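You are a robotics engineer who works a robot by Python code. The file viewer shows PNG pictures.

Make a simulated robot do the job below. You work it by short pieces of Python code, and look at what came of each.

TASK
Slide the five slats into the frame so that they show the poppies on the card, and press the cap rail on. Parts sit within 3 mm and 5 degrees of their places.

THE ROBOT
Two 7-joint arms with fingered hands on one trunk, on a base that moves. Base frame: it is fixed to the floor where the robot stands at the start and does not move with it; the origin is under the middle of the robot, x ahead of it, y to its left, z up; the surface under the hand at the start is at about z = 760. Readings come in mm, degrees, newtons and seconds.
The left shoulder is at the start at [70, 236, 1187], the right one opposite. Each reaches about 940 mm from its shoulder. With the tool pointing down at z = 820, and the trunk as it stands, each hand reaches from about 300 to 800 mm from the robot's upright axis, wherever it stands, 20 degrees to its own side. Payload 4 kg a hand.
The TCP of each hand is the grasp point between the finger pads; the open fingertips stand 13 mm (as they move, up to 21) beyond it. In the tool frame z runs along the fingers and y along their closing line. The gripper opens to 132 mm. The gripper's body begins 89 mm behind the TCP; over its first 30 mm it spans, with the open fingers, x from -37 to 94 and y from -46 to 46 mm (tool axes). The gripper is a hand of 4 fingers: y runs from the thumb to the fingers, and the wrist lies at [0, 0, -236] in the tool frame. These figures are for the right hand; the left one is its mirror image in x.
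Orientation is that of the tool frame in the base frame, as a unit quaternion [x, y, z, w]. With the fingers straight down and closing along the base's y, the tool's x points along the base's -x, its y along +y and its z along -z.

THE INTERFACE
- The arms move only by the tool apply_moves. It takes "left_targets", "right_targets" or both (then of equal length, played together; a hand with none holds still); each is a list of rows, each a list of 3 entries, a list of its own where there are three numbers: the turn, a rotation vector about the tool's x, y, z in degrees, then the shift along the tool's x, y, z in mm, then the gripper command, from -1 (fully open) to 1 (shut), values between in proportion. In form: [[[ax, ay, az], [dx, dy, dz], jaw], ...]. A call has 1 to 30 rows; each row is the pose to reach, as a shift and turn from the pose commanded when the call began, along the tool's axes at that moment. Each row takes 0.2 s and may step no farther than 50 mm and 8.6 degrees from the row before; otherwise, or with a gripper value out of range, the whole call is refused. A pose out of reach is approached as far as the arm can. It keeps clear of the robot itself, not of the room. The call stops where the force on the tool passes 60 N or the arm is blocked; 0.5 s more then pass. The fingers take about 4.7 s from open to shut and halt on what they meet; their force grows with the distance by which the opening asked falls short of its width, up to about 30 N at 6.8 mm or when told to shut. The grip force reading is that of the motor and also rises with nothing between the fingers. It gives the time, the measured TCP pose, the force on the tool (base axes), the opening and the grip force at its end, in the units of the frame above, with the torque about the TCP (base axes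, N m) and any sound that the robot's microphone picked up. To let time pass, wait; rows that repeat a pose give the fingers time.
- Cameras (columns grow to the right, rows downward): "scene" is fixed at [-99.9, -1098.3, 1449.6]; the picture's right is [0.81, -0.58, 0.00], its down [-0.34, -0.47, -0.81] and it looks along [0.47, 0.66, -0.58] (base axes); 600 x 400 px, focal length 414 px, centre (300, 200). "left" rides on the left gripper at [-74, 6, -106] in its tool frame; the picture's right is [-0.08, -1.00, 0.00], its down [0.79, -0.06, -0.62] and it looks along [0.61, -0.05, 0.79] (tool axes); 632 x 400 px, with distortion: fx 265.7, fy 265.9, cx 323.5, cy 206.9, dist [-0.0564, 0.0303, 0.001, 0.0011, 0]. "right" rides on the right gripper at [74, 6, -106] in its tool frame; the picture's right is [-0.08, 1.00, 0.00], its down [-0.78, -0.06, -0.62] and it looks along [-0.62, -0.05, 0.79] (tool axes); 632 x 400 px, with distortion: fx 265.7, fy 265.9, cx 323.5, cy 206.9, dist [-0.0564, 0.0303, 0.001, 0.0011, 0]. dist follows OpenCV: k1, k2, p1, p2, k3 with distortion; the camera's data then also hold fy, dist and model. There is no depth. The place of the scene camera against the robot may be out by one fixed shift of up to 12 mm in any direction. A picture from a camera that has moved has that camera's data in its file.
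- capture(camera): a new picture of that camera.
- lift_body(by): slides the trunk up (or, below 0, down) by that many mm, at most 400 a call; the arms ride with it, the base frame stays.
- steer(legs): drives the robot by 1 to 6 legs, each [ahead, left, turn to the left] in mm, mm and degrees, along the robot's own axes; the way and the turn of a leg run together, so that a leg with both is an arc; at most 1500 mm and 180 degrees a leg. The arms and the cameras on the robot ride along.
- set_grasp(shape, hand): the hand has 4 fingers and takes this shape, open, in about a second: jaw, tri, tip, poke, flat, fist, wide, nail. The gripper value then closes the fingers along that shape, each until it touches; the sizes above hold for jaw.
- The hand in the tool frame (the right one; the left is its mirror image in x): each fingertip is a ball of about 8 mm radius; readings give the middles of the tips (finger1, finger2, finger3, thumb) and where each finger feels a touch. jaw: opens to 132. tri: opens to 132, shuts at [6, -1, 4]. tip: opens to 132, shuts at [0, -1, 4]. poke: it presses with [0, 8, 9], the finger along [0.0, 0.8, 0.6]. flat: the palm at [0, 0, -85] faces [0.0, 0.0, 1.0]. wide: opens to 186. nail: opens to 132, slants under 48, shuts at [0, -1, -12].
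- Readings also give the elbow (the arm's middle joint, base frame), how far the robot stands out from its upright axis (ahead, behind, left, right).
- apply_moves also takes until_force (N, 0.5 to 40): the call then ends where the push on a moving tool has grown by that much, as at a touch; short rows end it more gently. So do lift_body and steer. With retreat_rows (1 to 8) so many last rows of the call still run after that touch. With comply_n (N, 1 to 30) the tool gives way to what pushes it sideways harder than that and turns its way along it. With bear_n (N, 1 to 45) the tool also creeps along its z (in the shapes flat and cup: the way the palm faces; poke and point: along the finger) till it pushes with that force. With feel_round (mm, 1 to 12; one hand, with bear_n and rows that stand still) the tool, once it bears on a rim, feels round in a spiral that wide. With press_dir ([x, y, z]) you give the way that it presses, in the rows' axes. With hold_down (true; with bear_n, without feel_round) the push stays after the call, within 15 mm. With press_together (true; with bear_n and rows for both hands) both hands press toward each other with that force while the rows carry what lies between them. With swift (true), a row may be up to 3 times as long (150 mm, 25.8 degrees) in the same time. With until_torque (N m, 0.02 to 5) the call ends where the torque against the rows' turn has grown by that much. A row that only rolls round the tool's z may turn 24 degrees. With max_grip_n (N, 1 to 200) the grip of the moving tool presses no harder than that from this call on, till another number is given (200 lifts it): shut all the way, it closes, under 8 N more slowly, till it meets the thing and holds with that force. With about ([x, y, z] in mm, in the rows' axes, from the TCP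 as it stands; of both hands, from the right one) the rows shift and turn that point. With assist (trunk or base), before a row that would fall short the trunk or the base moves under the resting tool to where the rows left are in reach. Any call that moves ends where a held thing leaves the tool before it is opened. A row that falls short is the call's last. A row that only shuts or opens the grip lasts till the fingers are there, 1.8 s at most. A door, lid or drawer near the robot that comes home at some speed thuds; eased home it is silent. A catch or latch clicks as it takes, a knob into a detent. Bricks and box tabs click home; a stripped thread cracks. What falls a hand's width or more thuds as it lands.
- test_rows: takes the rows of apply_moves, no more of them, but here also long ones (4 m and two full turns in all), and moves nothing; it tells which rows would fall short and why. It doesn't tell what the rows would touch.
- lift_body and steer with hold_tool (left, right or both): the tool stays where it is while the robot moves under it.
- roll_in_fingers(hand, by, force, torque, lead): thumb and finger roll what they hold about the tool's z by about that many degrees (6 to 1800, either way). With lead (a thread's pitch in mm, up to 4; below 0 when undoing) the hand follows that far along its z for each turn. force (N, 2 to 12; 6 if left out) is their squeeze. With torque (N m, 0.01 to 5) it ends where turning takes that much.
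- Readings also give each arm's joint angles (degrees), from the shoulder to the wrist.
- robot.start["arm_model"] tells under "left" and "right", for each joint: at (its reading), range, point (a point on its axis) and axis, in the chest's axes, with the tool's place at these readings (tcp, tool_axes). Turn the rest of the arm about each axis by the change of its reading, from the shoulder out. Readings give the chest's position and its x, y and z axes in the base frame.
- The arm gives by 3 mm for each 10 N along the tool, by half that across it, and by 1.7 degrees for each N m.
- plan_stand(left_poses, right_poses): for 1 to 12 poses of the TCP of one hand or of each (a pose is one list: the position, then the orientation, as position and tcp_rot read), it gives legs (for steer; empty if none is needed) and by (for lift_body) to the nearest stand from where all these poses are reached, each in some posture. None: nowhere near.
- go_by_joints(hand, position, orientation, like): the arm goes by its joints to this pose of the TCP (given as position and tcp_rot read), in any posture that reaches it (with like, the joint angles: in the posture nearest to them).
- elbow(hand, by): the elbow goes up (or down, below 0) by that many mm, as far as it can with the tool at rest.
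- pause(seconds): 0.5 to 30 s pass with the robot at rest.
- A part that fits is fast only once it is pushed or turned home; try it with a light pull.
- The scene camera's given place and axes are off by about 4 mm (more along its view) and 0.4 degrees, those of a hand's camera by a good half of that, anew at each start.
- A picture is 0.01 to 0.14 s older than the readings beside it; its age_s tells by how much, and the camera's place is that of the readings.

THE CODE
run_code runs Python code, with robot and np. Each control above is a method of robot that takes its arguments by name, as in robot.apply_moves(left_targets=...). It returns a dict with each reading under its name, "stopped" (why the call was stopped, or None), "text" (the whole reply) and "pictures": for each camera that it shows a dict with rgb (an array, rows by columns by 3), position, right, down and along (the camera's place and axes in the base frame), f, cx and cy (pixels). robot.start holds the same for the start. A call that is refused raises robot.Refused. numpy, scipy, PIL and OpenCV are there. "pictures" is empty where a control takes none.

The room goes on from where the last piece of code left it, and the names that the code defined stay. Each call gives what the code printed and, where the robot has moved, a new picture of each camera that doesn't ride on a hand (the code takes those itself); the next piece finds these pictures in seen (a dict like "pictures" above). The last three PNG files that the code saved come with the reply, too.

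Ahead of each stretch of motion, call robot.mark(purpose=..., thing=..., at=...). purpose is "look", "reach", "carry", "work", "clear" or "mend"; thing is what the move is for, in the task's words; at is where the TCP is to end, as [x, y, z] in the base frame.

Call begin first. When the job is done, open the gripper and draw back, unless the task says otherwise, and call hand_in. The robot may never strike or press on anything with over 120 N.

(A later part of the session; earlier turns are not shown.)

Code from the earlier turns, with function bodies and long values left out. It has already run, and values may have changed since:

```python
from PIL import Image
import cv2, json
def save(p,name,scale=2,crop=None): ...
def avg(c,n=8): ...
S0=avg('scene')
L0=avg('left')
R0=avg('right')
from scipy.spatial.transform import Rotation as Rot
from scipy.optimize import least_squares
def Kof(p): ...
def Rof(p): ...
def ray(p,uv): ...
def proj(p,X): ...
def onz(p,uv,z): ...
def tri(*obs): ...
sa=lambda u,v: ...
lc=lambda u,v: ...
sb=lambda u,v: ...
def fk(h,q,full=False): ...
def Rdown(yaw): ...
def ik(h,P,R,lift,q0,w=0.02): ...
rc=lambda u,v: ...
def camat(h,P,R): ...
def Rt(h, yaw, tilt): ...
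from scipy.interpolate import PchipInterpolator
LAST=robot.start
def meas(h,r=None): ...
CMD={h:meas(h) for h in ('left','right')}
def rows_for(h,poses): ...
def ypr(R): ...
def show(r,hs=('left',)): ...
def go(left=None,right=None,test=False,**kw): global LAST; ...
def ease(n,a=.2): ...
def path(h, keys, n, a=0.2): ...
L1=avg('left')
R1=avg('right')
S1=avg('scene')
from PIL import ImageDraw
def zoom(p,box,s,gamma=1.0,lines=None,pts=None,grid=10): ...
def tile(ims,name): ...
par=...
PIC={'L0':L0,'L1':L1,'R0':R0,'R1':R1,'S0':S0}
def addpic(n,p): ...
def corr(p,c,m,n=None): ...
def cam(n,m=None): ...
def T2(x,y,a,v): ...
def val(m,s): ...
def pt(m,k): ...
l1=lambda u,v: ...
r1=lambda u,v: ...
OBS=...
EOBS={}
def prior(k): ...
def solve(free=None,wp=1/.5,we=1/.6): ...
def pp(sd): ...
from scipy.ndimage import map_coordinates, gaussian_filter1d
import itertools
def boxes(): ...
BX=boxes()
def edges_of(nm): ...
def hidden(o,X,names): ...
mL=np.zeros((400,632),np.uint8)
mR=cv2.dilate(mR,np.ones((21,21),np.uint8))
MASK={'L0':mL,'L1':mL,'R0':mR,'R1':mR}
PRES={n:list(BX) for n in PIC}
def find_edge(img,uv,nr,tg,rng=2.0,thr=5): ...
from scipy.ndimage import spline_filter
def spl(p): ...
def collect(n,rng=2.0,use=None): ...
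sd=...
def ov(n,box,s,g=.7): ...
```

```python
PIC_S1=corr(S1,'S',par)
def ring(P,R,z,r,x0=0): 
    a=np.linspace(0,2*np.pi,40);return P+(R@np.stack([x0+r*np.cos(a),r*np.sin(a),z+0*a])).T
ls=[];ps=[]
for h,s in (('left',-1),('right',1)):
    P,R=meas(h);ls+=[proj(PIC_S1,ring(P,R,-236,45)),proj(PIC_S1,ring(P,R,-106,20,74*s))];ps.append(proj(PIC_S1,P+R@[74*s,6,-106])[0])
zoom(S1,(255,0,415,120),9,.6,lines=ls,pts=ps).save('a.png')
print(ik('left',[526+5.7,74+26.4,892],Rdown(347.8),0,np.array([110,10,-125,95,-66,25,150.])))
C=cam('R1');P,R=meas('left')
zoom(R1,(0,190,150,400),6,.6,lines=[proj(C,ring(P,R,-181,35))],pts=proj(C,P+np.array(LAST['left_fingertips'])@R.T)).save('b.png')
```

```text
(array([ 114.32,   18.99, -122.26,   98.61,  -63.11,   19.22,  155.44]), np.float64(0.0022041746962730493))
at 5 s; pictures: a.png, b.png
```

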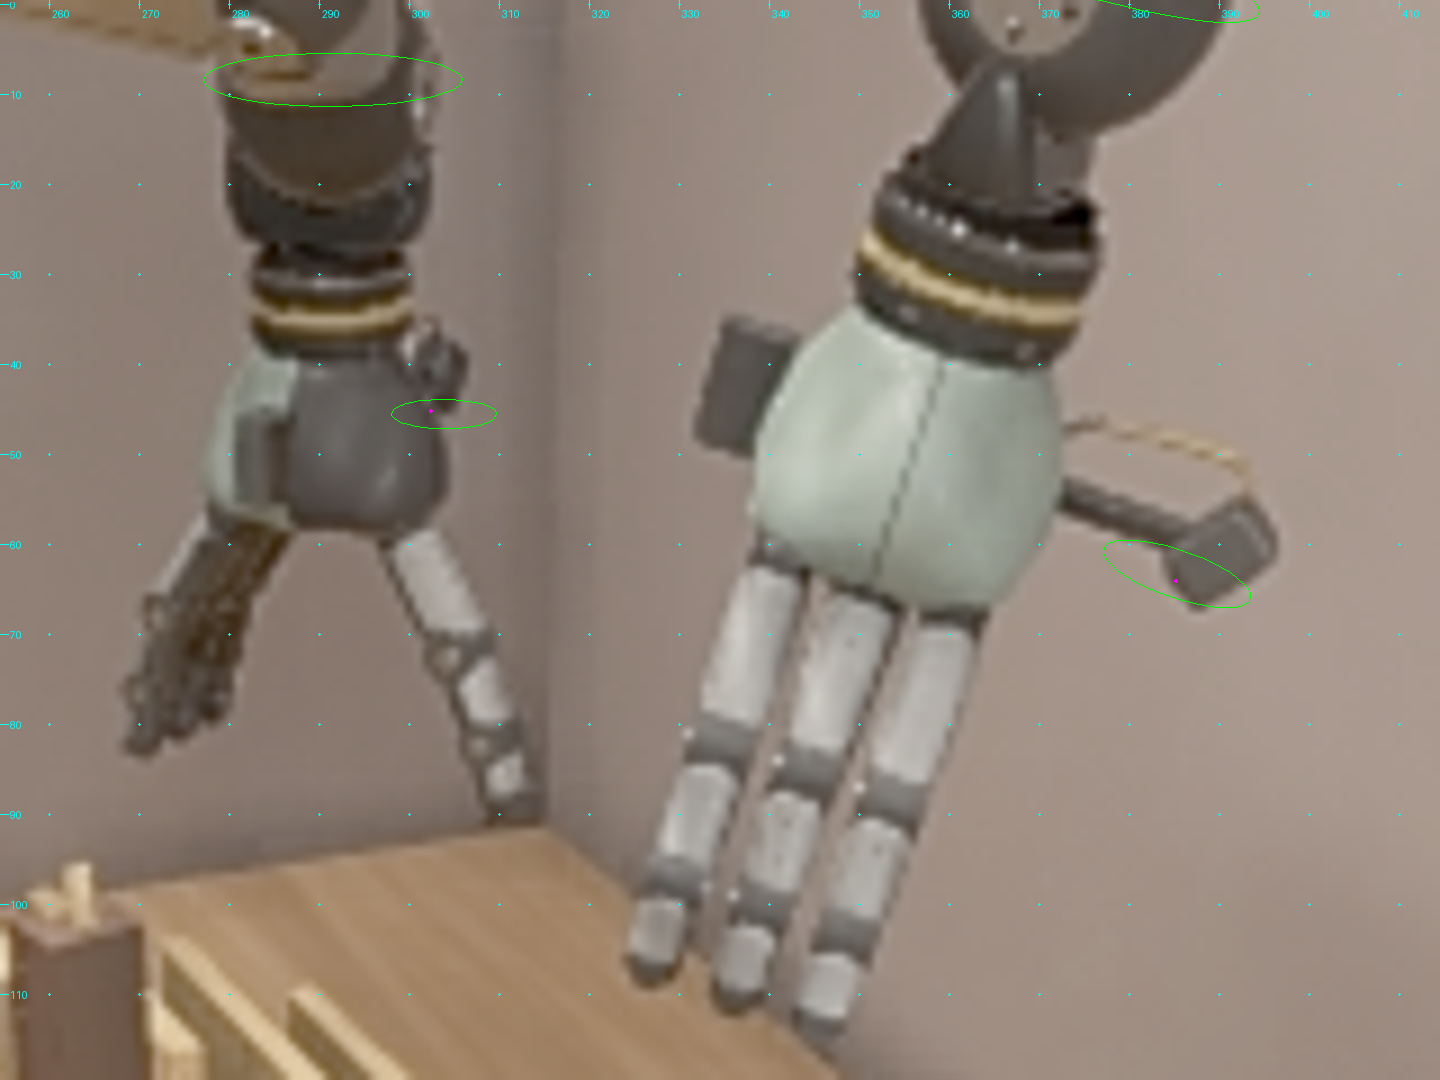

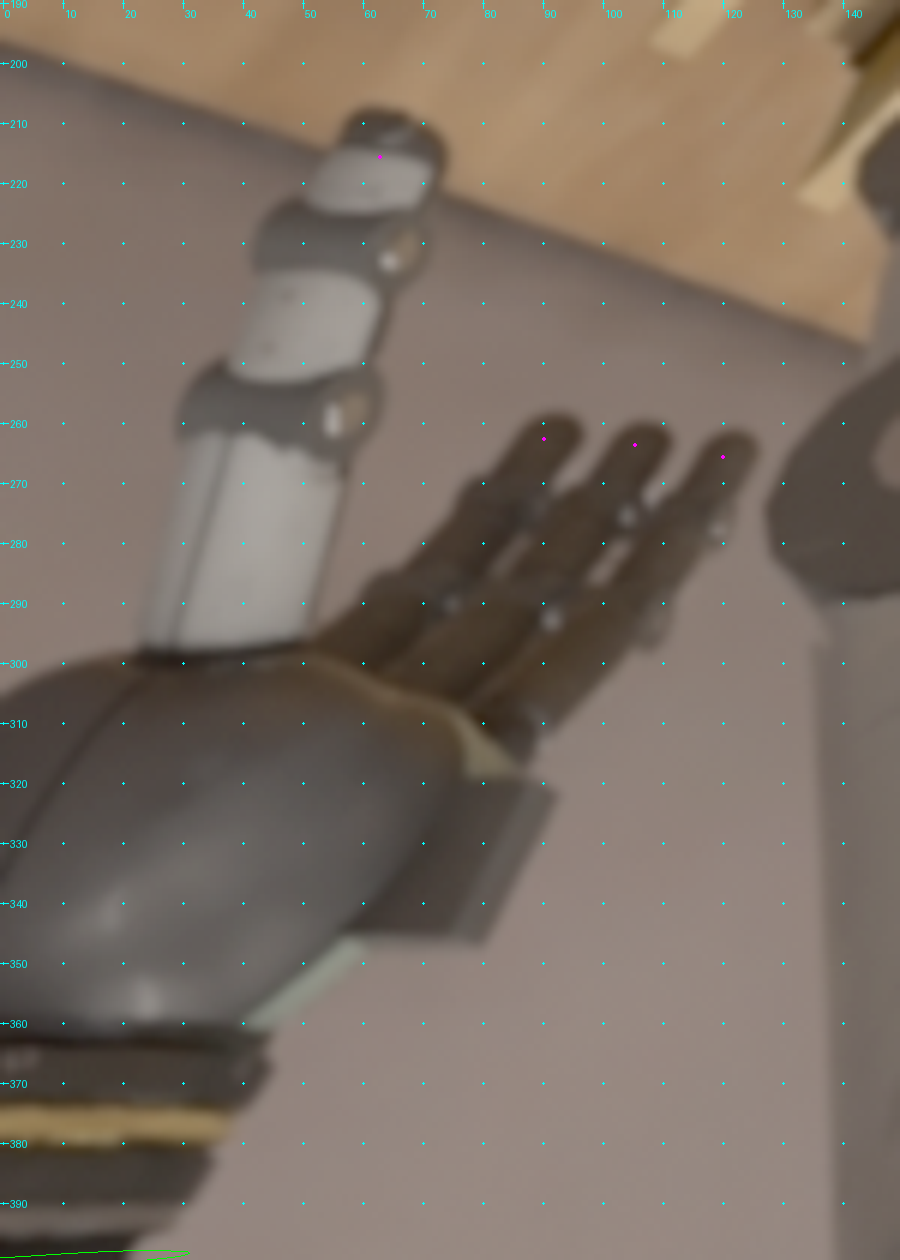

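```python
def intool(C,uv,P,R,y=0):
    o,v=ray(C,uv);o=R.T@(o-P);v=R.T@v;return o+v*(y-o[1])/v[1]
P,R=meas('right');z9=lambda u,v:(255+u/9-.5,v/9-.5)
for nm,uv,y in [('fin top',(727,315),0),('fin bot',(694,437),0),('cam out',(1278,548),6),('cam top',(1248,495),6),('cam bot',(1197,608),6),('cable',(1243,462),6),('body',(752,500),0),('body2',(1063,450),0),('tip',(738,985),74)]:
    print(nm,intool(PIC_S1,z9(*uv),P,R,y))
P,R=meas('left');z6=lambda u,v:(u/6-.5,190+v/6-.5)
for y in (-10,-7,-4):
    print(y,[intool(C,z6(*uv),P,R,s*y).round(1) for uv,s in [((527,779),1),((557,793),-1),((447,935),1),((485,942),-1)]])
```

```text
fin top [ -56.95    0.   -132.48]
fin bot [ -56.36    0.   -100.84]
cam out [  95.32    6.   -121.64]
cam top [  83.33    6.   -131.73]
cam bot [  81.56    6.   -101.07]
cable [  79.16    6.   -138.98]
body [-37.09   0.   -90.07]
body2 [  35.47    0.   -126.49]
tip [ 0.2  74.    6.83]
-10 [array([  54.4,  -10. , -104.4]), array([  52.1,   10. , -102.5]), array([  54.9,  -10. , -133.8]), array([  52.9,   10. , -131.8])]
-7 [array([  53.1,   -7. , -103.7]), array([  53.5,    7. , -103.1]), array([  53.5,   -7. , -133.3]), array([  54.2,    7. , -132.3])]
-4 [array([  51.7,   -4. , -103. ]), array([  54.8,    4. , -103.8]), array([  52.1,   -4. , -132.8]), array([  55.6,    4. , -132.8])]
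at 5 s; pictures: none, as the robot has not moved
```

```python
OFF=23.
def jw(w): return 1-w/66.
def grasp_pose(i,depth=11):
    s=f's{i}';yaw=360-12.22;R=Rdown(yaw)
    return np.array([par[s+'x'],par[s+'y'],par[s+'z']-depth])+OFF*R[:,0],yaw
G,gy=grasp_pose(1);print(G)
pl=path('left',[(0,*CMD['left'][0],112,0,-1),(.55,600,85,985,112+.55*(gy-112),0,jw(32)),(1,G[0],G[1],968,gy,0,jw(32))],30,.07)
robot.mark(purpose='reach',thing='bottom slat (grass)',at=G.round(1).tolist())
r=go(pl);print(r['left_fingertips'])
L2=avg('left');R2=avg('right');S2=avg('scene')
save(L2,'a.png',2.5);tile([zoom(R2,(120,180,340,400),4,.7,grid=0),zoom(S2,(200,20,320,140),7,.7,grid=0)],'b.png')
```

```text
[530.35  96.56 898.99]
t 12.1 stopped: None chest [3.6, -1.4, 1186.9] base [-0.2, -1.5, -0.1]
  left [528.6  97.8 968.8] yaw/xz/yz [347.66   0.27   0.22] F [0.3, -0.1, 1.1] M [-0.03, 0.01, -0.03] w 31.4 gf 0.0 q [119.3, 21.4, -113.6, 99.9, -73.4, 24.1, 154.2]
  > left joints allow a turn about the tool's z of: [340.0, -20.0]
[[-23.2, 23.5, 5.7], [0.3, 23.8, 6.1], [23.4, 24.5, 5.9], [0.3, -24.1, 2.7]]
at 12 s; pictures: scene, a.png, b.png
```

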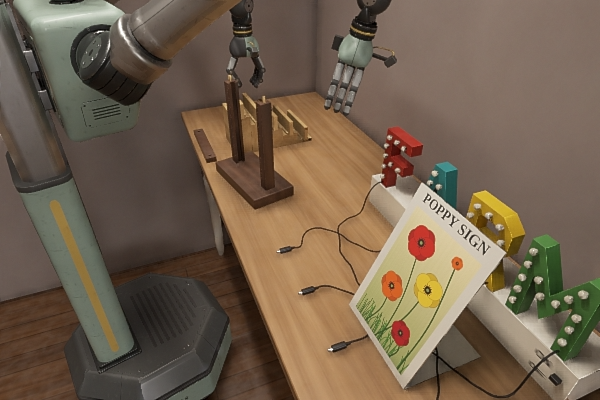

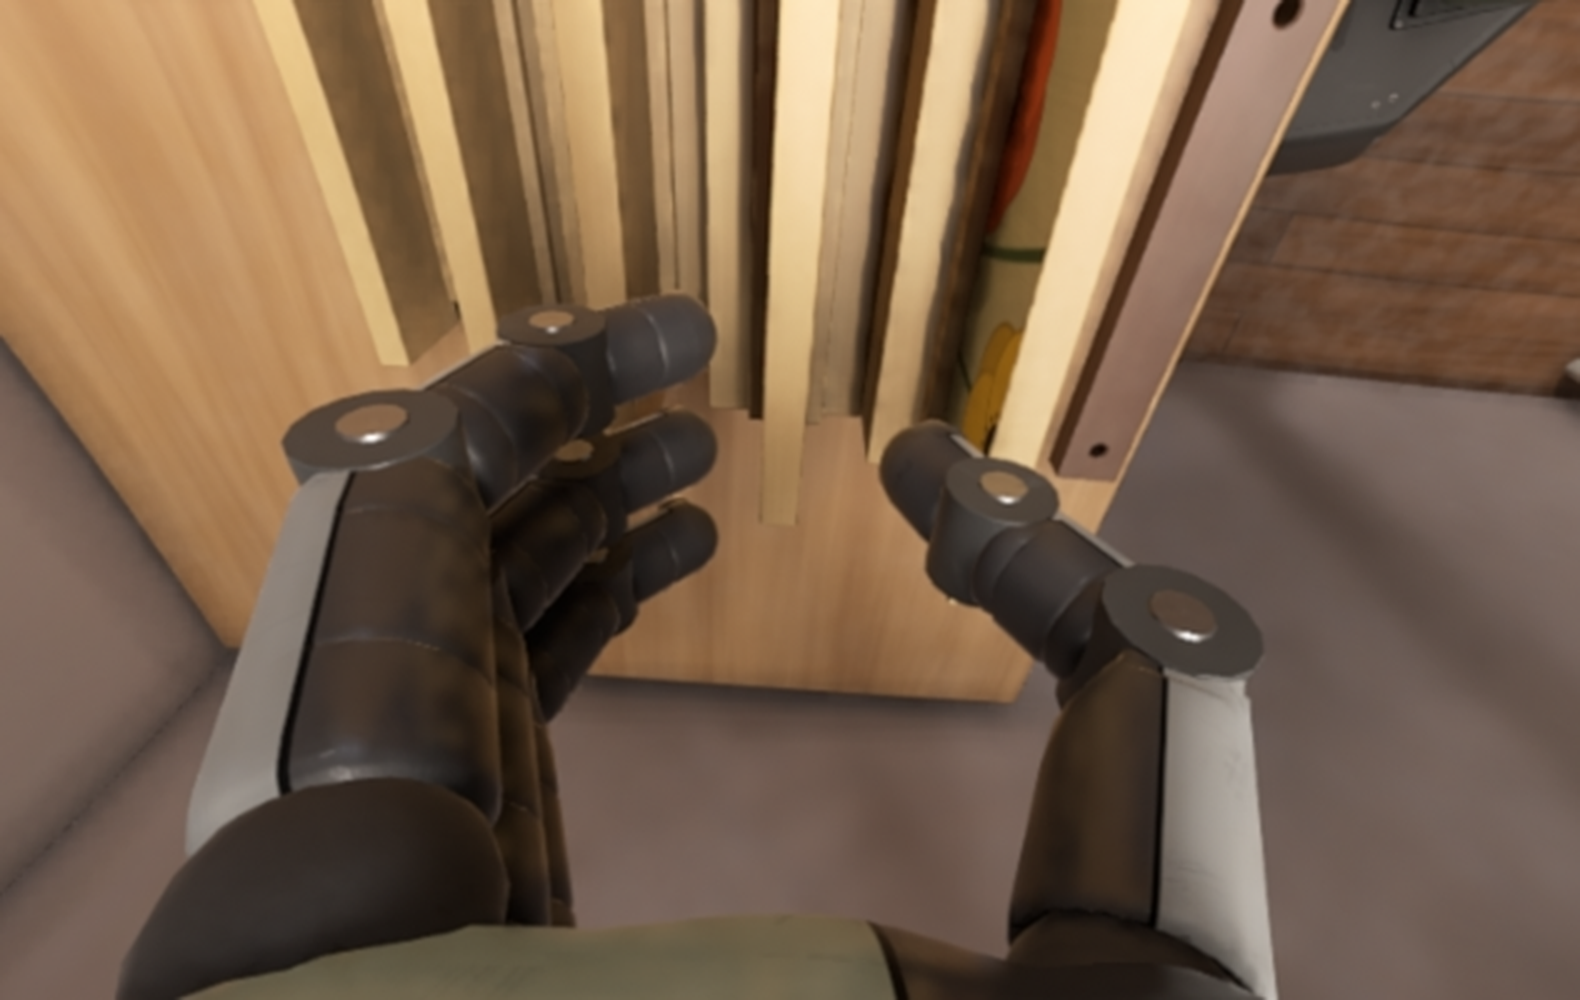

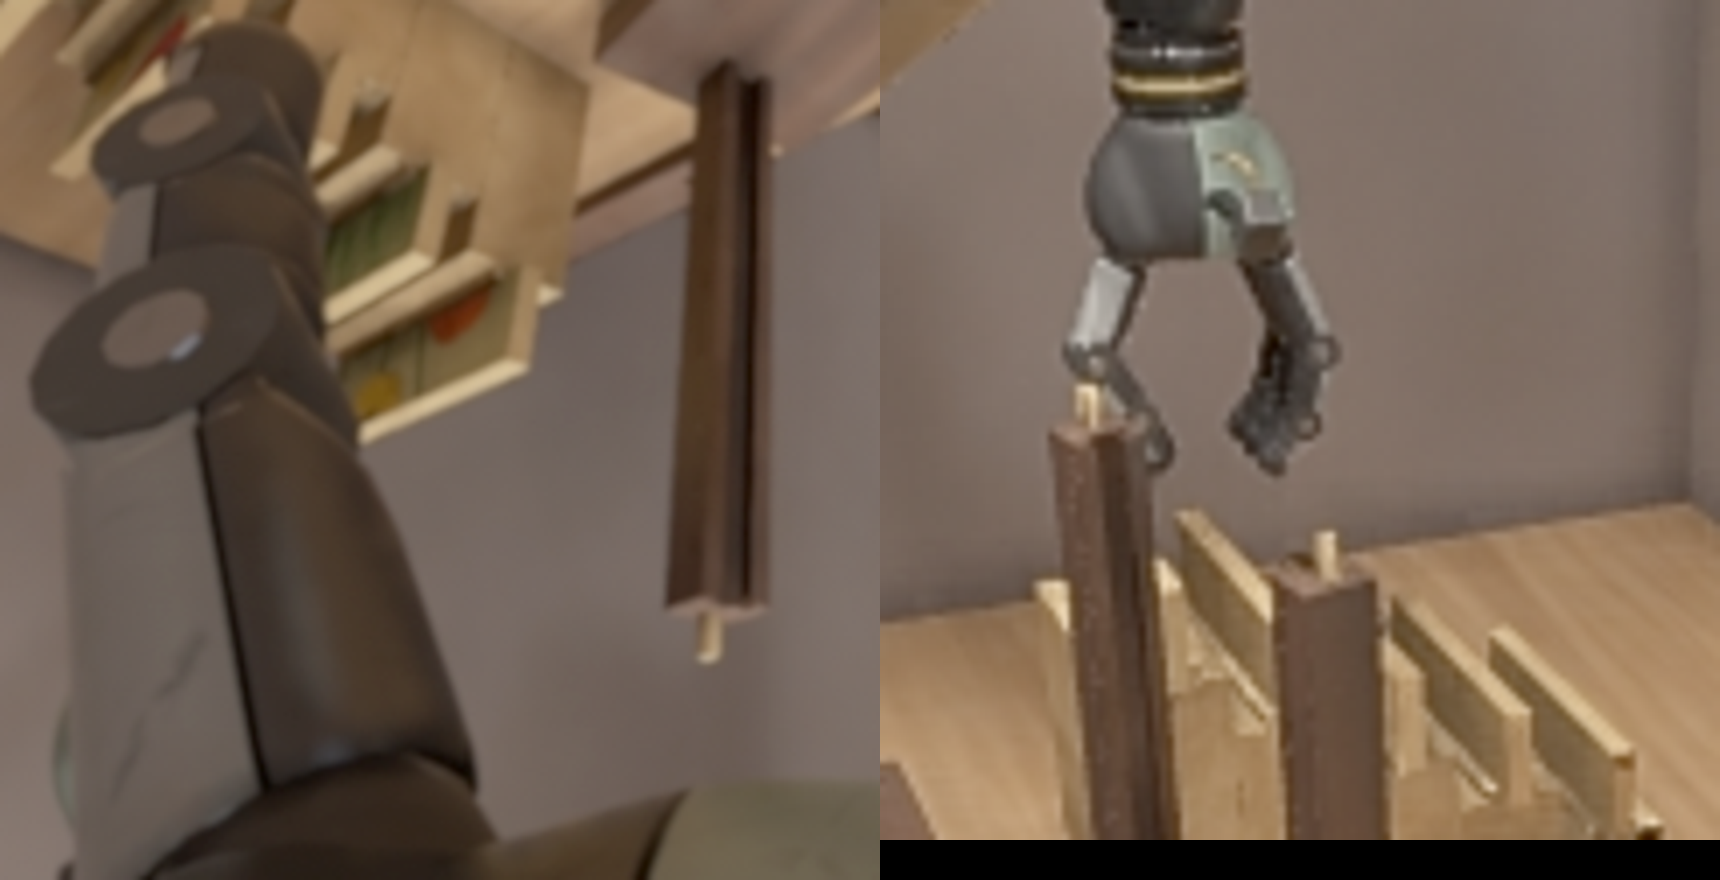

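```python
addpic('L2',L2);PRES['L2']=list(BX)
mC=np.zeros((400,632),np.uint8)
cv2.fillPoly(mC,[np.int32(np.array([(690,280),(730,320),(730,560),(640,640),(560,730),(590,910),(995,905),(1045,680),(920,585),(870,470),(920,405),(1060,470),(1270,590),(1290,1000),(100,1000),(180,780),(270,420),(500,300)])/2.5)],1)
MASK['L2']=mC
OBS+=[('L2',('r',0,'yd','rz'),r1(1098,450)),('L2',('r',0,'-yd','rz'),r1(1287,12)),('L2',('s1',1,1,0),r1(761,523)),('L2',('s1',-1,1,0),r1(797,525)),('L2',('s4',1,1,0),r1(381,364)),('L2',('s4',-1,1,0),r1(409,366))]
sd=solve(wp=1)
for it in range(2):
    collect('L2',1.5);sd=solve(wp=1)
pp(sd)
C=cam('L2');P,R=meas('left')
for nm,uv,x in [('th pip',(1183,617),-10),('th pip out',(1263,640),-10),('th pip in',(1100,600),-10),('th dip',(1003,488),-9),('th dip out',(1059,498),-9),('f pip',(371,425),-33),('f pip out',(283,441),-33),('f dip',(551,322),-32),('f dip out',(497,328),-32)]:
    o,v=ray(C,r1(*uv));o=R.T@(o-P);v=R.T@v;print(nm,o+v*(x-o[0])/v[0])
ov('L2',(80,0,560,230),3.3).save('a.png')
zoom(R2,(195,170,285,300),10,.7).save('b.png')
```

```text
rms 0.5636642112845369 1244
rms 0.5868774563507602 1351
rms 0.5944137902424759 1394
fx=389.53±0.37  fy=-155.13±0.39  fa=-1.44±0.09  fzb=793.51±1.89  fzt=1046.86±1.87  bx=63.30±0.17  by=123.47±0.22  px=14.79±0.08  yo=102.81±0.21  yg=83.36±0.49  yi=76.54±0.18  gx=6.54±0.12  yd=94.31±0.47  zd=1062.59±1.94  tz=762.97±2.78  SL=164.96±0.27  ST=11.80±0.06  SH=48.66±0.60  rx=368.05±0.52  ry=142.41±0.58  ra=-13.55±0.14  rw=16.97±0.13  rl=113.48±0.37  rz=775.21±2.04  s0x=472.37±0.36  s0y=85.67±0.43  s0a=-12.33±0.12  s0z=940.83±1.86  s1x=526.20±0.36  s1y=73.77±0.37  s1a=-12.24±0.11  s1z=911.00±1.85  s2x=579.84±0.39  s2y=62.31±0.39  s2a=-12.37±0.14  s2z=880.57±1.86  s3x=633.70±0.40  s3y=50.75±0.39  s3a=-12.24±0.13  s3z=850.81±1.87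  s4x=687.44±0.41  s4y=38.71±0.38  s4a=-12.26±0.11  s4z=820.68±1.88  cL0=2.04±0.37  cL1=2.88±1.23  cL2=0.37±1.53  cL3=-0.13±0.06  cL4=0.04±0.07  cL5=0.10±0.07  cR0=-0.41±0.54  cR1=-1.76±1.36  cR2=-2.82±1.43  cR3=0.11±0.08  cR4=0.05±0.08  cR5=0.04±0.07  cS0=-7.87±2.67  cS1=0.89±3.16  cS2=10.64±3.81  cS3=0.14±0.14  cS4=-0.04±0.13  cS5=-0.06±0.12
th pip [-10.   -54.36 -42.32]
th pip out [-10.   -64.15 -45.9 ]
th pip in [-10.   -43.25 -39.83]
th dip [ -9.   -35.96 -12.23]
th dip out [ -9.   -45.38 -14.11]
f pip [-33.    47.62 -43.18]
f pip out [-33.    54.62 -47.36]
f dip [-32.    38.45  -9.61]
f dip out [-32.    45.29 -13.06]
at 12 s; pictures: a.png, b.png
```

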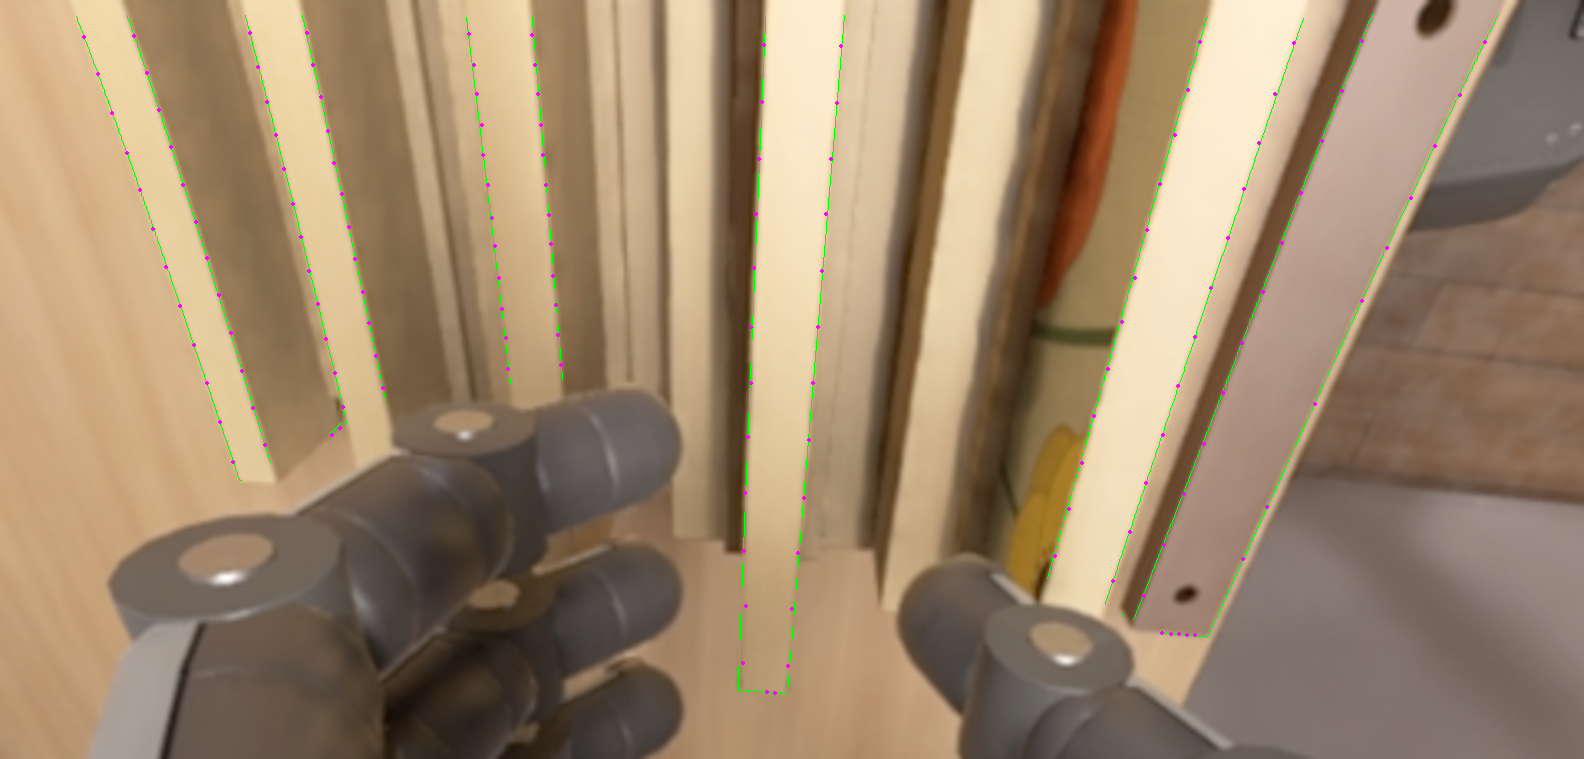

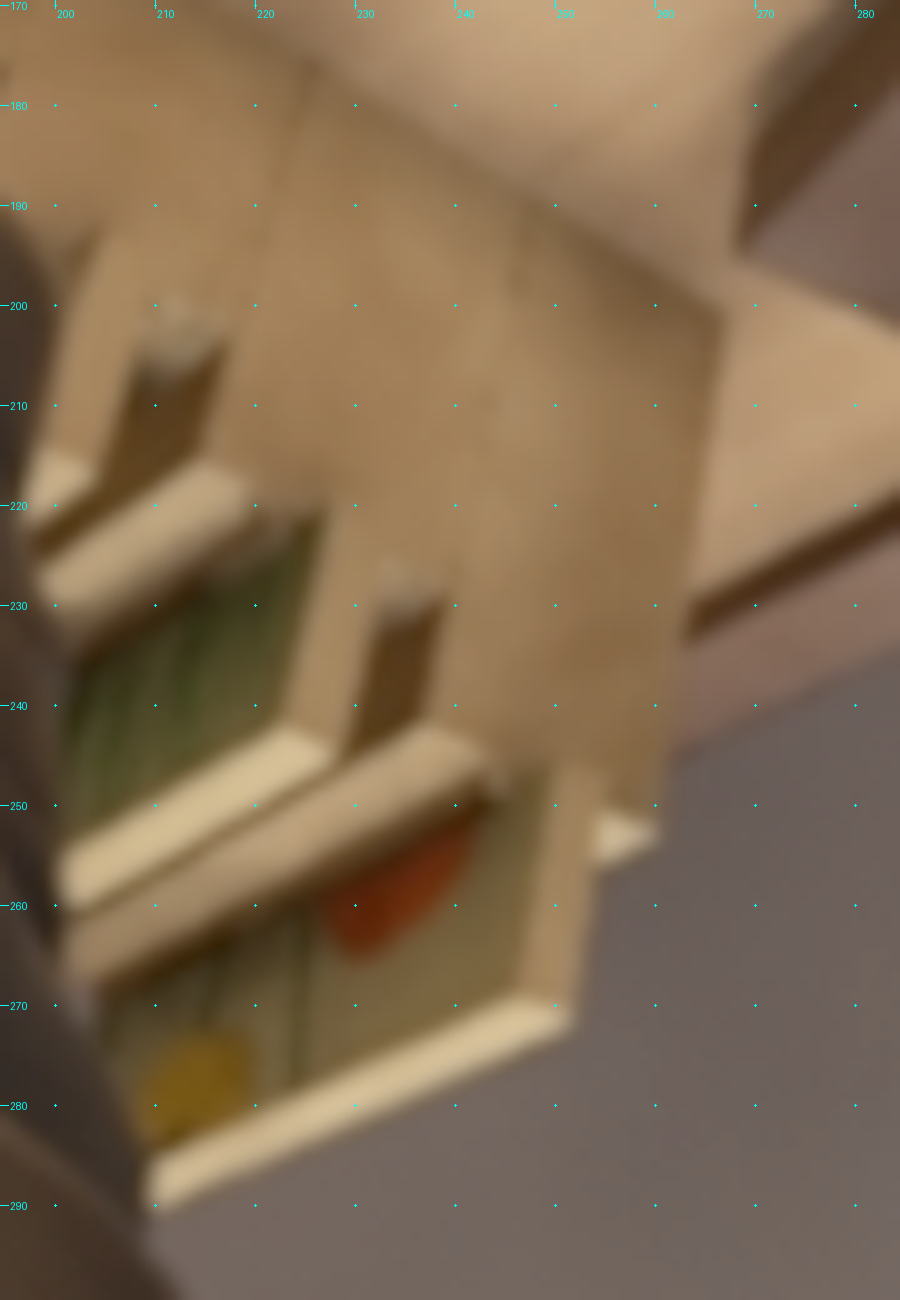

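```python
def Rl(yaw,lean,tilt=0): # lean: wrist toward the thumb's side
    return Rdown(yaw)@Rot.from_euler('x',-lean,degrees=True).as_matrix()@Rot.from_euler('y',tilt,degrees=True).as_matrix()
print(Rl(0,10)@[0,0,-100])
def seq(dx,i,lean=9):
    s=f's{i}';d=np.array([dx,0,0]);G=np.array([par[s+'x'],par[s+'y'],par[s+'z']-8])+23*Rdown(167.8)[:,0]
    return [(G+[0,0,60]-d,Rl(258,4),.5),(G+[0,0,60]-d,Rl(167.8,lean),.5),(G-d,Rl(167.8,lean),.5),(G+[0,0,90]-d,Rl(167.8,lean),.5),(np.array([520,-30,1100])-d,Rl(85,lean),.5),
            (np.array([390,-132,1120])-d,Rl(-1.4,lean),.5),(np.array([390,-132,1080])-d,Rl(-1.4,4),.5),(np.array([390,-132,950])-d,Rl(-1.4,4),.5),(np.array([390,-132,832])-d,Rl(-1.4,4),.5),(np.array([390,-132,832])-d,Rl(-1.4,9),.5)]
for dx in (0,60,90):
    for i in (1,4):
        print('dx',dx,'slat',i);go(seq(dx,i),test=True)
        q=np.array(LAST['left_joint angles']);o=[]
        for P,R,_ in seq(dx,i):
            q,e=ik('left',P,R,0,q,np.array([.02]*6+[1e-4]));o.append((q.round(0).astype(int).tolist(),round(float(e),1)))
        for k in (2,3,5,6,8,9):print('   ',k,o[k])
```

```text
[-17.36   0.    98.48]
dx 0 slat 1
left hand would fall short: row 5, 6, 7, 8, 9, 10 (row 5: joint 5, 7 at its end (1 is at the shoulder); short by 40.0 mm and 82.0 degrees; another posture of the arm reaches the last pose; with assist the robot looks for a place from which the rows are in reach)
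left fingertips at the last pose, as now bent (base frame): [[412.0, -154.0, 830.0], [413.0, -131.0, 830.0], [413.0, -108.0, 830.0], [364.0, -130.0, 825.0]]
    2 ([110, 9, -117, 85, -73, 30, -29], 0.0)
    3 ([119, 9, -114, 84, -80, 38, -33], 0.0)
    5 ([140, -7, -96, 95, -74, 39, -166], 0.0)
    6 ([134, -8, -98, 95, -71, 39, -165], 0.0)
    8 ([110, -16, -117, 98, -57, 12, -158], 0.0)
    9 ([112, -17, -117, 101, -57, 7, -154], 0.0)
dx 0 slat 4
left hand would fall short: row 2, 3, 4, 5, 6, 7, 8, 9, 10 (row 2: joint 3 at its end (1 is at the shoulder); short by 2.0 mm and 58.0 degrees; another posture of the arm reaches the last pose; with assist the robot looks for a place from which the rows are in reach)
left fingertips at the last pose, as now bent (base frame): [[412.0, -154.0, 830.0], [413.0, -131.0, 830.0], [413.0, -108.0, 830.0], [364.0, -130.0, 825.0]]
    2 ([92, -17, -147, 27, -61, 55, -46], 30.1)
    3 ([103, -17, -147, 33, -65, 61, -48], 27.7)
    5 ([145, -7, -101, 96, -66, 43, -162], 0.0)
    6 ([139, -8, -103, 96, -63, 42, -162], 0.0)
    8 ([115, -18, -121, 99, -50, 14, -155], 0.0)
    9 ([117, -20, -121, 102, -51, 9, -151], 0.0)
dx 60 slat 1
left hand would fall short: row 5, 6, 7, 8, 9, 10 (row 5: joint 5, 7 at its end (1 is at the shoulder); short by 45.0 mm and 94.0 degrees; another posture of the arm reaches the last pose; with assist the robot looks for a place from which the rows are in reach)
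left fingertips at the last pose, as now bent (base frame): [[352.0, -155.0, 830.0], [353.0, -132.0, 830.0], [353.0, -109.0, 830.0], [304.0, -130.0, 825.0]]
    2 ([112, 14, -114, 101, -71, 26, -18], 0.0)
    3 ([120, 15, -110, 100, -77, 35, -20], 0.0)
    5 ([140, -7, -88, 103, -75, 39, -156], 0.0)
    6 ([134, -7, -91, 104, -72, 37, -155], 0.0)
    8 ([111, -18, -113, 106, -58, 8, -149], 0.0)
    9 ([113, -20, -114, 108, -59, 4, -144], 0.0)
dx 60 slat 4
left hand would fall short: row 5, 6, 7, 8, 9, 10 (row 5: joint 5, 7 at its end (1 is at the shoulder); short by 81.0 mm and 86.0 degrees; another posture of the arm reaches the last pose; with assist the robot looks for a place from which the rows are in reach)
left fingertips at the last pose, as now bent (base frame): [[352.0, -155.0, 830.0], [353.0, -132.0, 830.0], [353.0, -109.0, 830.0], [304.0, -130.0, 825.0]]
    2 ([96, -14, -141, 40, -63, 49, -43], 0.0)
    3 ([106, -13, -138, 44, -70, 54, -46], 0.0)
    5 ([144, -6, -92, 104, -69, 41, -154], 0.0)
    6 ([138, -7, -94, 105, -66, 40, -153], 0.0)
    8 ([115, -19, -116, 107, -53, 10, -147], 0.0)
    9 ([117, -22, -116, 109, -54, 5, -143], 0.0)
dx 90 slat 1
left hand would fall short: row 5, 6, 7, 8, 9, 10 (row 5: joint 5, 7 at its end (1 is at the shoulder); short by 48.0 mm and 99.0 degrees; another posture of the arm reaches the last pose; with assist the robot looks for a place from which the rows are in reach)
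left fingertips at the last pose, as now bent (base frame): [[322.0, -154.0, 830.0], [323.0, -131.0, 830.0], [323.0, -108.0, 830.0], [274.0, -130.0, 825.0]]
    2 ([112, 15, -113, 107, -70, 24, -12], 0.0)
    3 ([121, 17, -108, 107, -75, 35, -14], 0.0)
    5 ([141, -7, -85, 106, -75, 39, -151], 0.0)
    6 ([135, -7, -87, 107, -72, 37, -150], 0.0)
    8 ([112, -20, -112, 110, -58, 7, -144], 0.0)
    9 ([114, -22, -112, 112, -60, 3, -139], 0.0)
dx 90 slat 4
left hand would fall short: row 5, 6, 7, 8, 9, 10 (row 5: joint 5, 7 at its end (1 is at the shoulder); short by 85.0 mm and 91.0 degrees; another posture of the arm reaches the last pose; with assist the robot looks for a place from which the rows are in reach)
left fingertips at the last pose, as now bent (base frame): [[322.0, -154.0, 830.0], [323.0, -131.0, 830.0], [323.0, -108.0, 830.0], [274.0, -130.0, 825.0]]
    2 ([97, -7, -127, 52, -69, 35, -42], 0.0)
    3 ([107, -6, -124, 56, -76, 40, -44], 0.0)
    5 ([141, -7, -85, 106, -75, 39, -151], 0.0)
    6 ([135, -7, -87, 107, -72, 37, -150], 0.0)
    8 ([112, -20, -112, 110, -58, 7, -144], 0.0)
    9 ([114, -22, -112, 112, -59, 3, -139], 0.0)
at 12 s; pictures: scene
```

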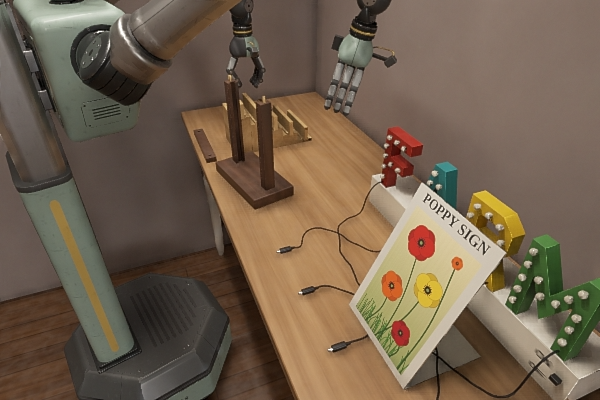

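```python
q,e=ik('left',[368-80,142,775],Rdown(166.5),0,np.array([99,30,-124,126,-62,-10,-14.]));print(q,e,fk('left',q,1)[2][3]+[83,0,1188])
robot.mark(purpose='reach',thing='bottom slat (grass)',at=[521,51,903])
r=robot.steer(legs=[[80,0,0]],hold_tool='both');LAST=r;show(r,('left','right'))
for h in CMD: CMD[h]=meas(h)
R3=avg('right');L3=avg('left')
addpic('R3',R3);PRES['R3']=list(BX);MASK['R3']=mR
addpic('L3',L3);PRES['L3']=list(BX);MASK['L3']=mC
ov('R3',(250,90,430,355),5).save('a.png');ov('L3',(80,0,560,230),3.3).save('b.png')
```

```text
[  97.75   27.79 -124.61  139.83  -63.69  -18.27    2.11] 0.0044417367761952235 [ 467.54  374.65 1215.  ]
t 14.6 stopped: None chest [83.0, -2.0, 1187.0] base [82.5, 2.5, -0.3]
  left [528.3  98.2 968.7] yaw/xz/yz [347.66   0.27   0.22] F [1.4, 0.2, -0.2] M [-0.04, -0.04, -0.01] w 31.4 gf 0.1 q [120.6, 26.7, -108.8, 117.8, -73.6, 21.5, 167.4]
  right [ 556.9 -339.8 1056.2] yaw/xz/yz [222.07 -14.14  -0.13] F [0.0, 0.4, 0.4] M [0.0, 0.0, 0.01] w 132.0 gf 0.1 q [145.8, 45.7, -143.3, 98.2, -78.5, 47.9, -94.0]
at 15 s; pictures: scene, a.png, b.png
```

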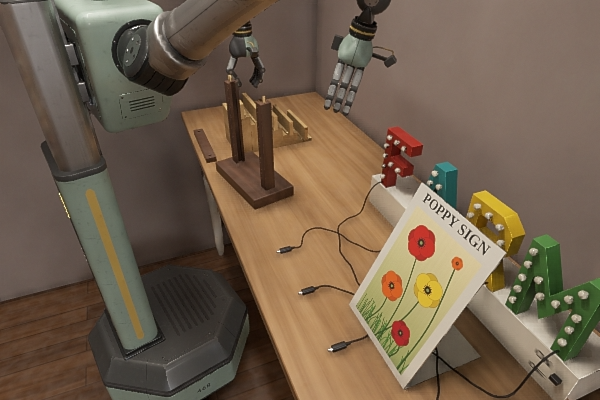

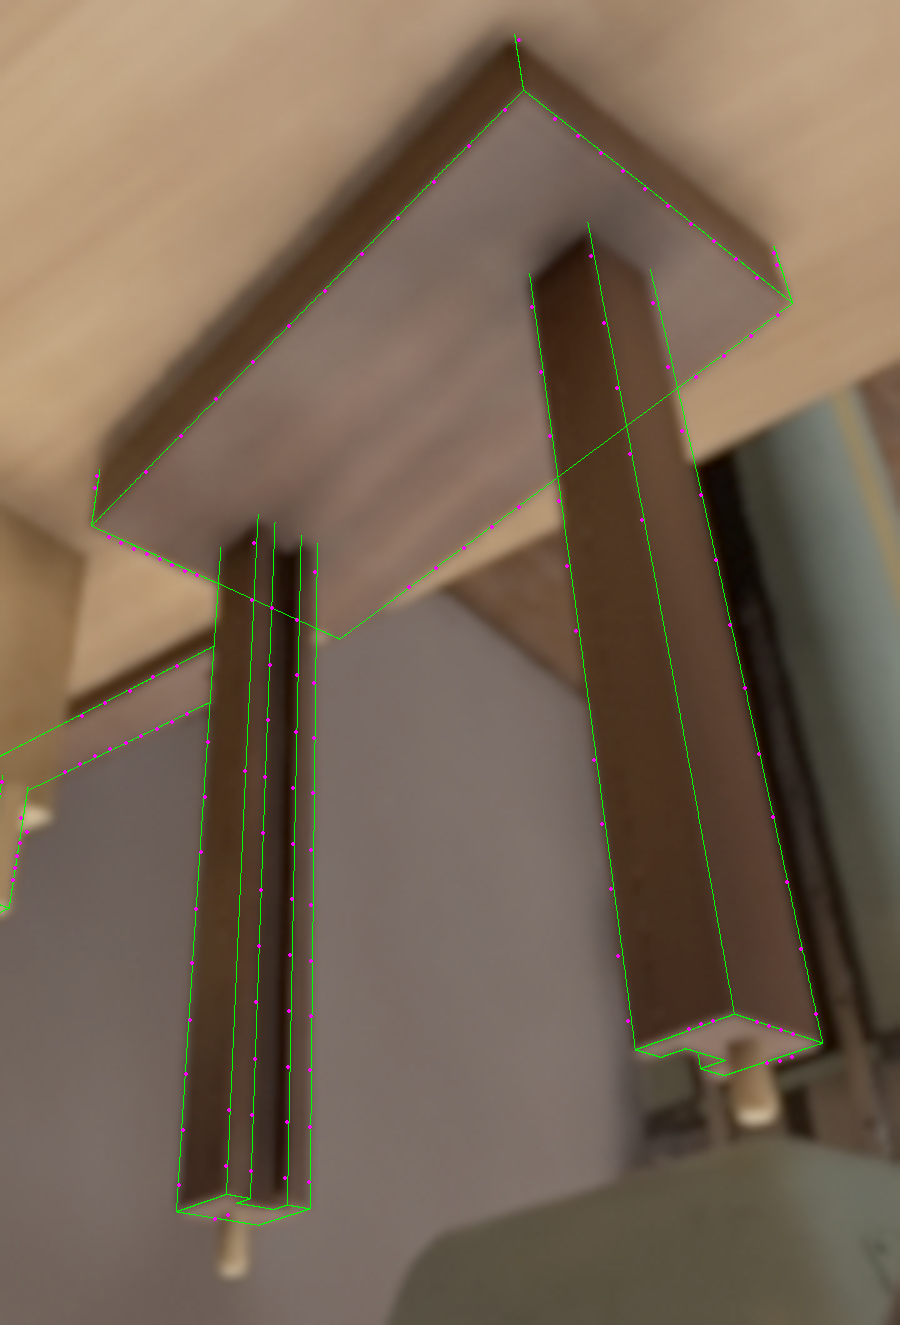

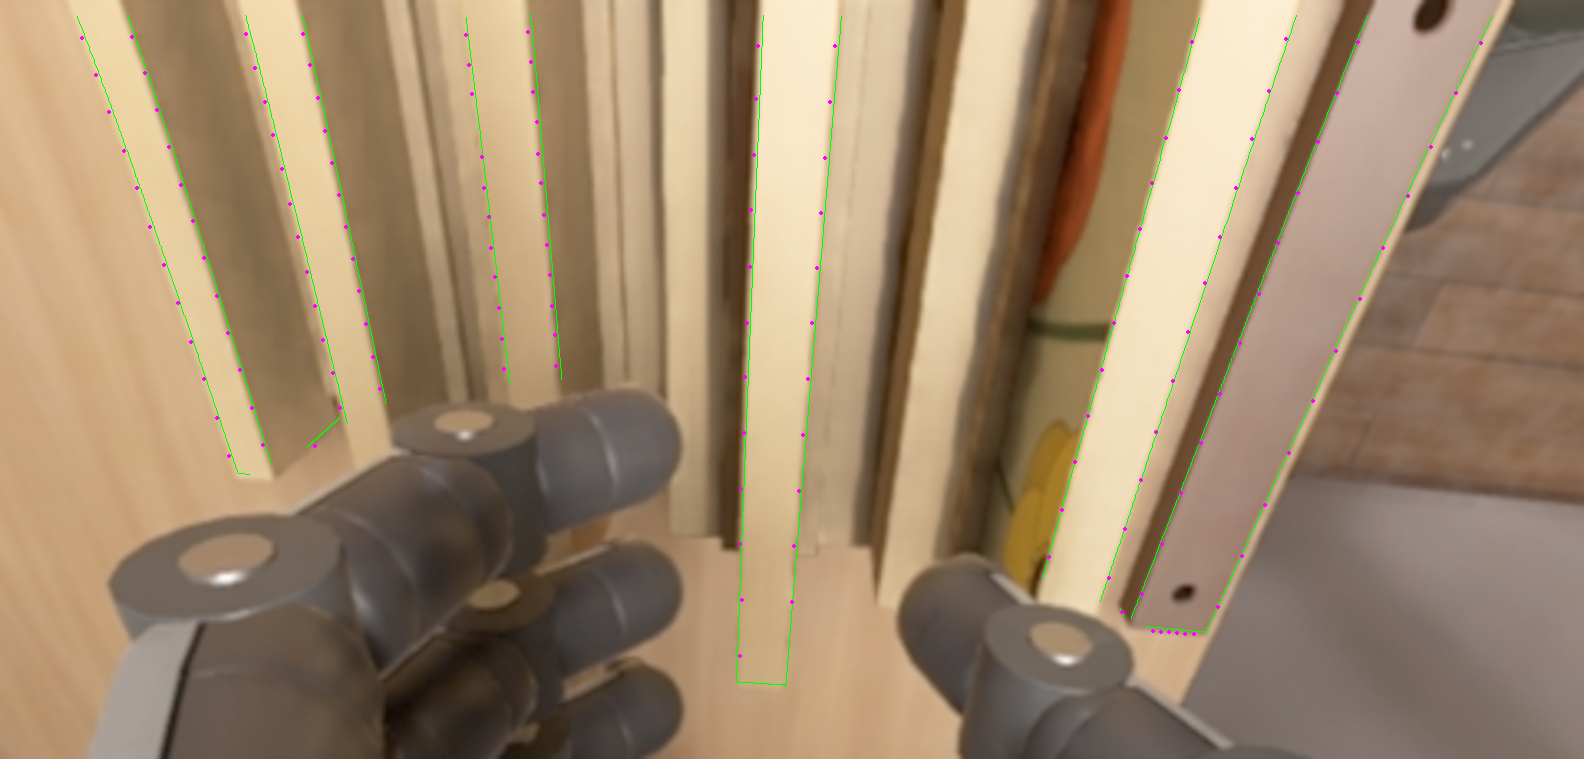

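```python
def prior(k):
    if k[0]=='c' and len(k)==3:
        i=int(k[2]);return {'L':(2,.2),'R':(2,.2),'S':(8,.4)}[k[1]][i//3]
    if k[0]=='p' and k[1] in 'LRS': return (.4,.08)[int(k[-1])//3]
    return None
PC=np.array([0,-.4,4.5]);LEAN=8;GY=180-12.27
def grasp_pose(i,depth=13):
    s=f's{i}';R=Rl(GY,LEAN)
    return np.array([par[s+'x'],par[s+'y'],par[s+'z']-depth])+OFF*R[:,0]-R@PC,R
def lpath(keys,n,a=.2):
    K=np.array(keys,float);f=PchipInterpolator(K[:,0],K[:,1:]);V=f(ease(n,a))
    return [(v[:3],Rl(v[3],v[4]),v[5]) for v in V]
def sync(h='left'): CMD[h]=meas(h);return CMD[h]
G,RG=grasp_pose(1);print(G)
P,_=sync()
pl=lpath([(0,*P,347.7,0,jw(32)),(.75,G[0]+2,G[1]+10,966,GY+40,6,jw(23)),(1,G[0],G[1],G[2]+45,GY,LEAN,jw(23))],26,.12)
print([ (round(ypr(b)[0]),round(a[2])) for a,b,_ in pl[-9:]])
robot.mark(purpose='mend',thing='bottom slat (grass)',at=G.round(1).tolist())
r=go(pl);print(r['left_fingertips'])
L4=avg('left');addpic('L4',L4);PRES['L4']=list(BX);MASK['L4']=cv2.dilate(mC,np.ones((5,21),np.uint8))
ov('L4',(0,0,632,400),2.5).save('a.png')
tile([zoom(avg('right'),(120,180,340,400),4,.7,grid=0),zoom(avg('scene'),(200,20,320,140),7,.7,grid=0)],'b.png')
```

```text
[521.54  51.25 902.51]
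[(213, 966), (206, 966), (198, 964), (191, 961), (184, 958), (177, 954), (172, 950), (169, 948), (168, 948)]
Traceback (most recent call last):
  File "code18", line 20, in <module>
    r=go(pl);print(r['left_fingertips'])
  File "code7", line 29, in go
    r=robot.apply_moves(**a,**kw);LAST=r
Refused: row 4 steps farther than a row can; nothing moved
at 15 s; pictures: scene
```

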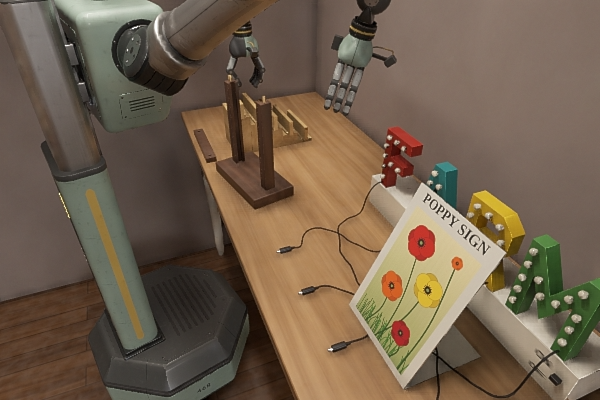

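```python
def steps(h,ps):
    q=[CMD[h]]+[p[:2] for p in ps]
    return max(np.linalg.norm(np.array(a[0])-b[0]) for a,b in zip(q,q[1:])),max(np.degrees(Rot.from_matrix(a[1].T@b[1]).magnitude()) for a,b in zip(q,q[1:]))
pl=lpath([(0,*P,347.7,0,jw(32)),(.78,G[0]+2,G[1]+10,966,GY+40,6,jw(23)),(1,G[0],G[1],G[2]+45,GY,LEAN,jw(23))],26,.12)
print(steps('left',pl))
r=go(pl);print(r['left_fingertips'])
L4=avg('left');addpic('L4',L4);PRES['L4']=list(BX);MASK['L4']=cv2.dilate(mC,np.ones((5,21),np.uint8))
ov('L4',(0,0,632,400),2.5).save('a.png')
tile([zoom(avg('right'),(120,180,340,400),4,.7,grid=0),zoom(avg('scene'),(200,20,320,140),7,.7,grid=0)],'b.png')
```

```text
(np.float64(5.061349917492856), np.float64(7.955312074430787))
t 20.1 stopped: None chest [83.3, -2.2, 1186.8] base [82.5, 2.5, -0.3]
  left [521.6  51.6 947.9] yaw/xz/yz [167.64  -0.24   8.35] F [-0.4, 0.4, -0.8] M [-0.03, 0.0, -0.01] w 24.2 gf 0.0 q [128.9, 11.2, -125.4, 109.7, -54.0, 35.5, -7.4]
  > left joints allow a turn about the tool's z of: [170.0, -180.0]
[[-23.0, 20.8, 4.4], [0.6, 20.5, 5.0], [23.2, 19.7, 5.0], [-0.9, -21.5, 3.5]]
at 20 s; pictures: scene, a.png, b.png
```

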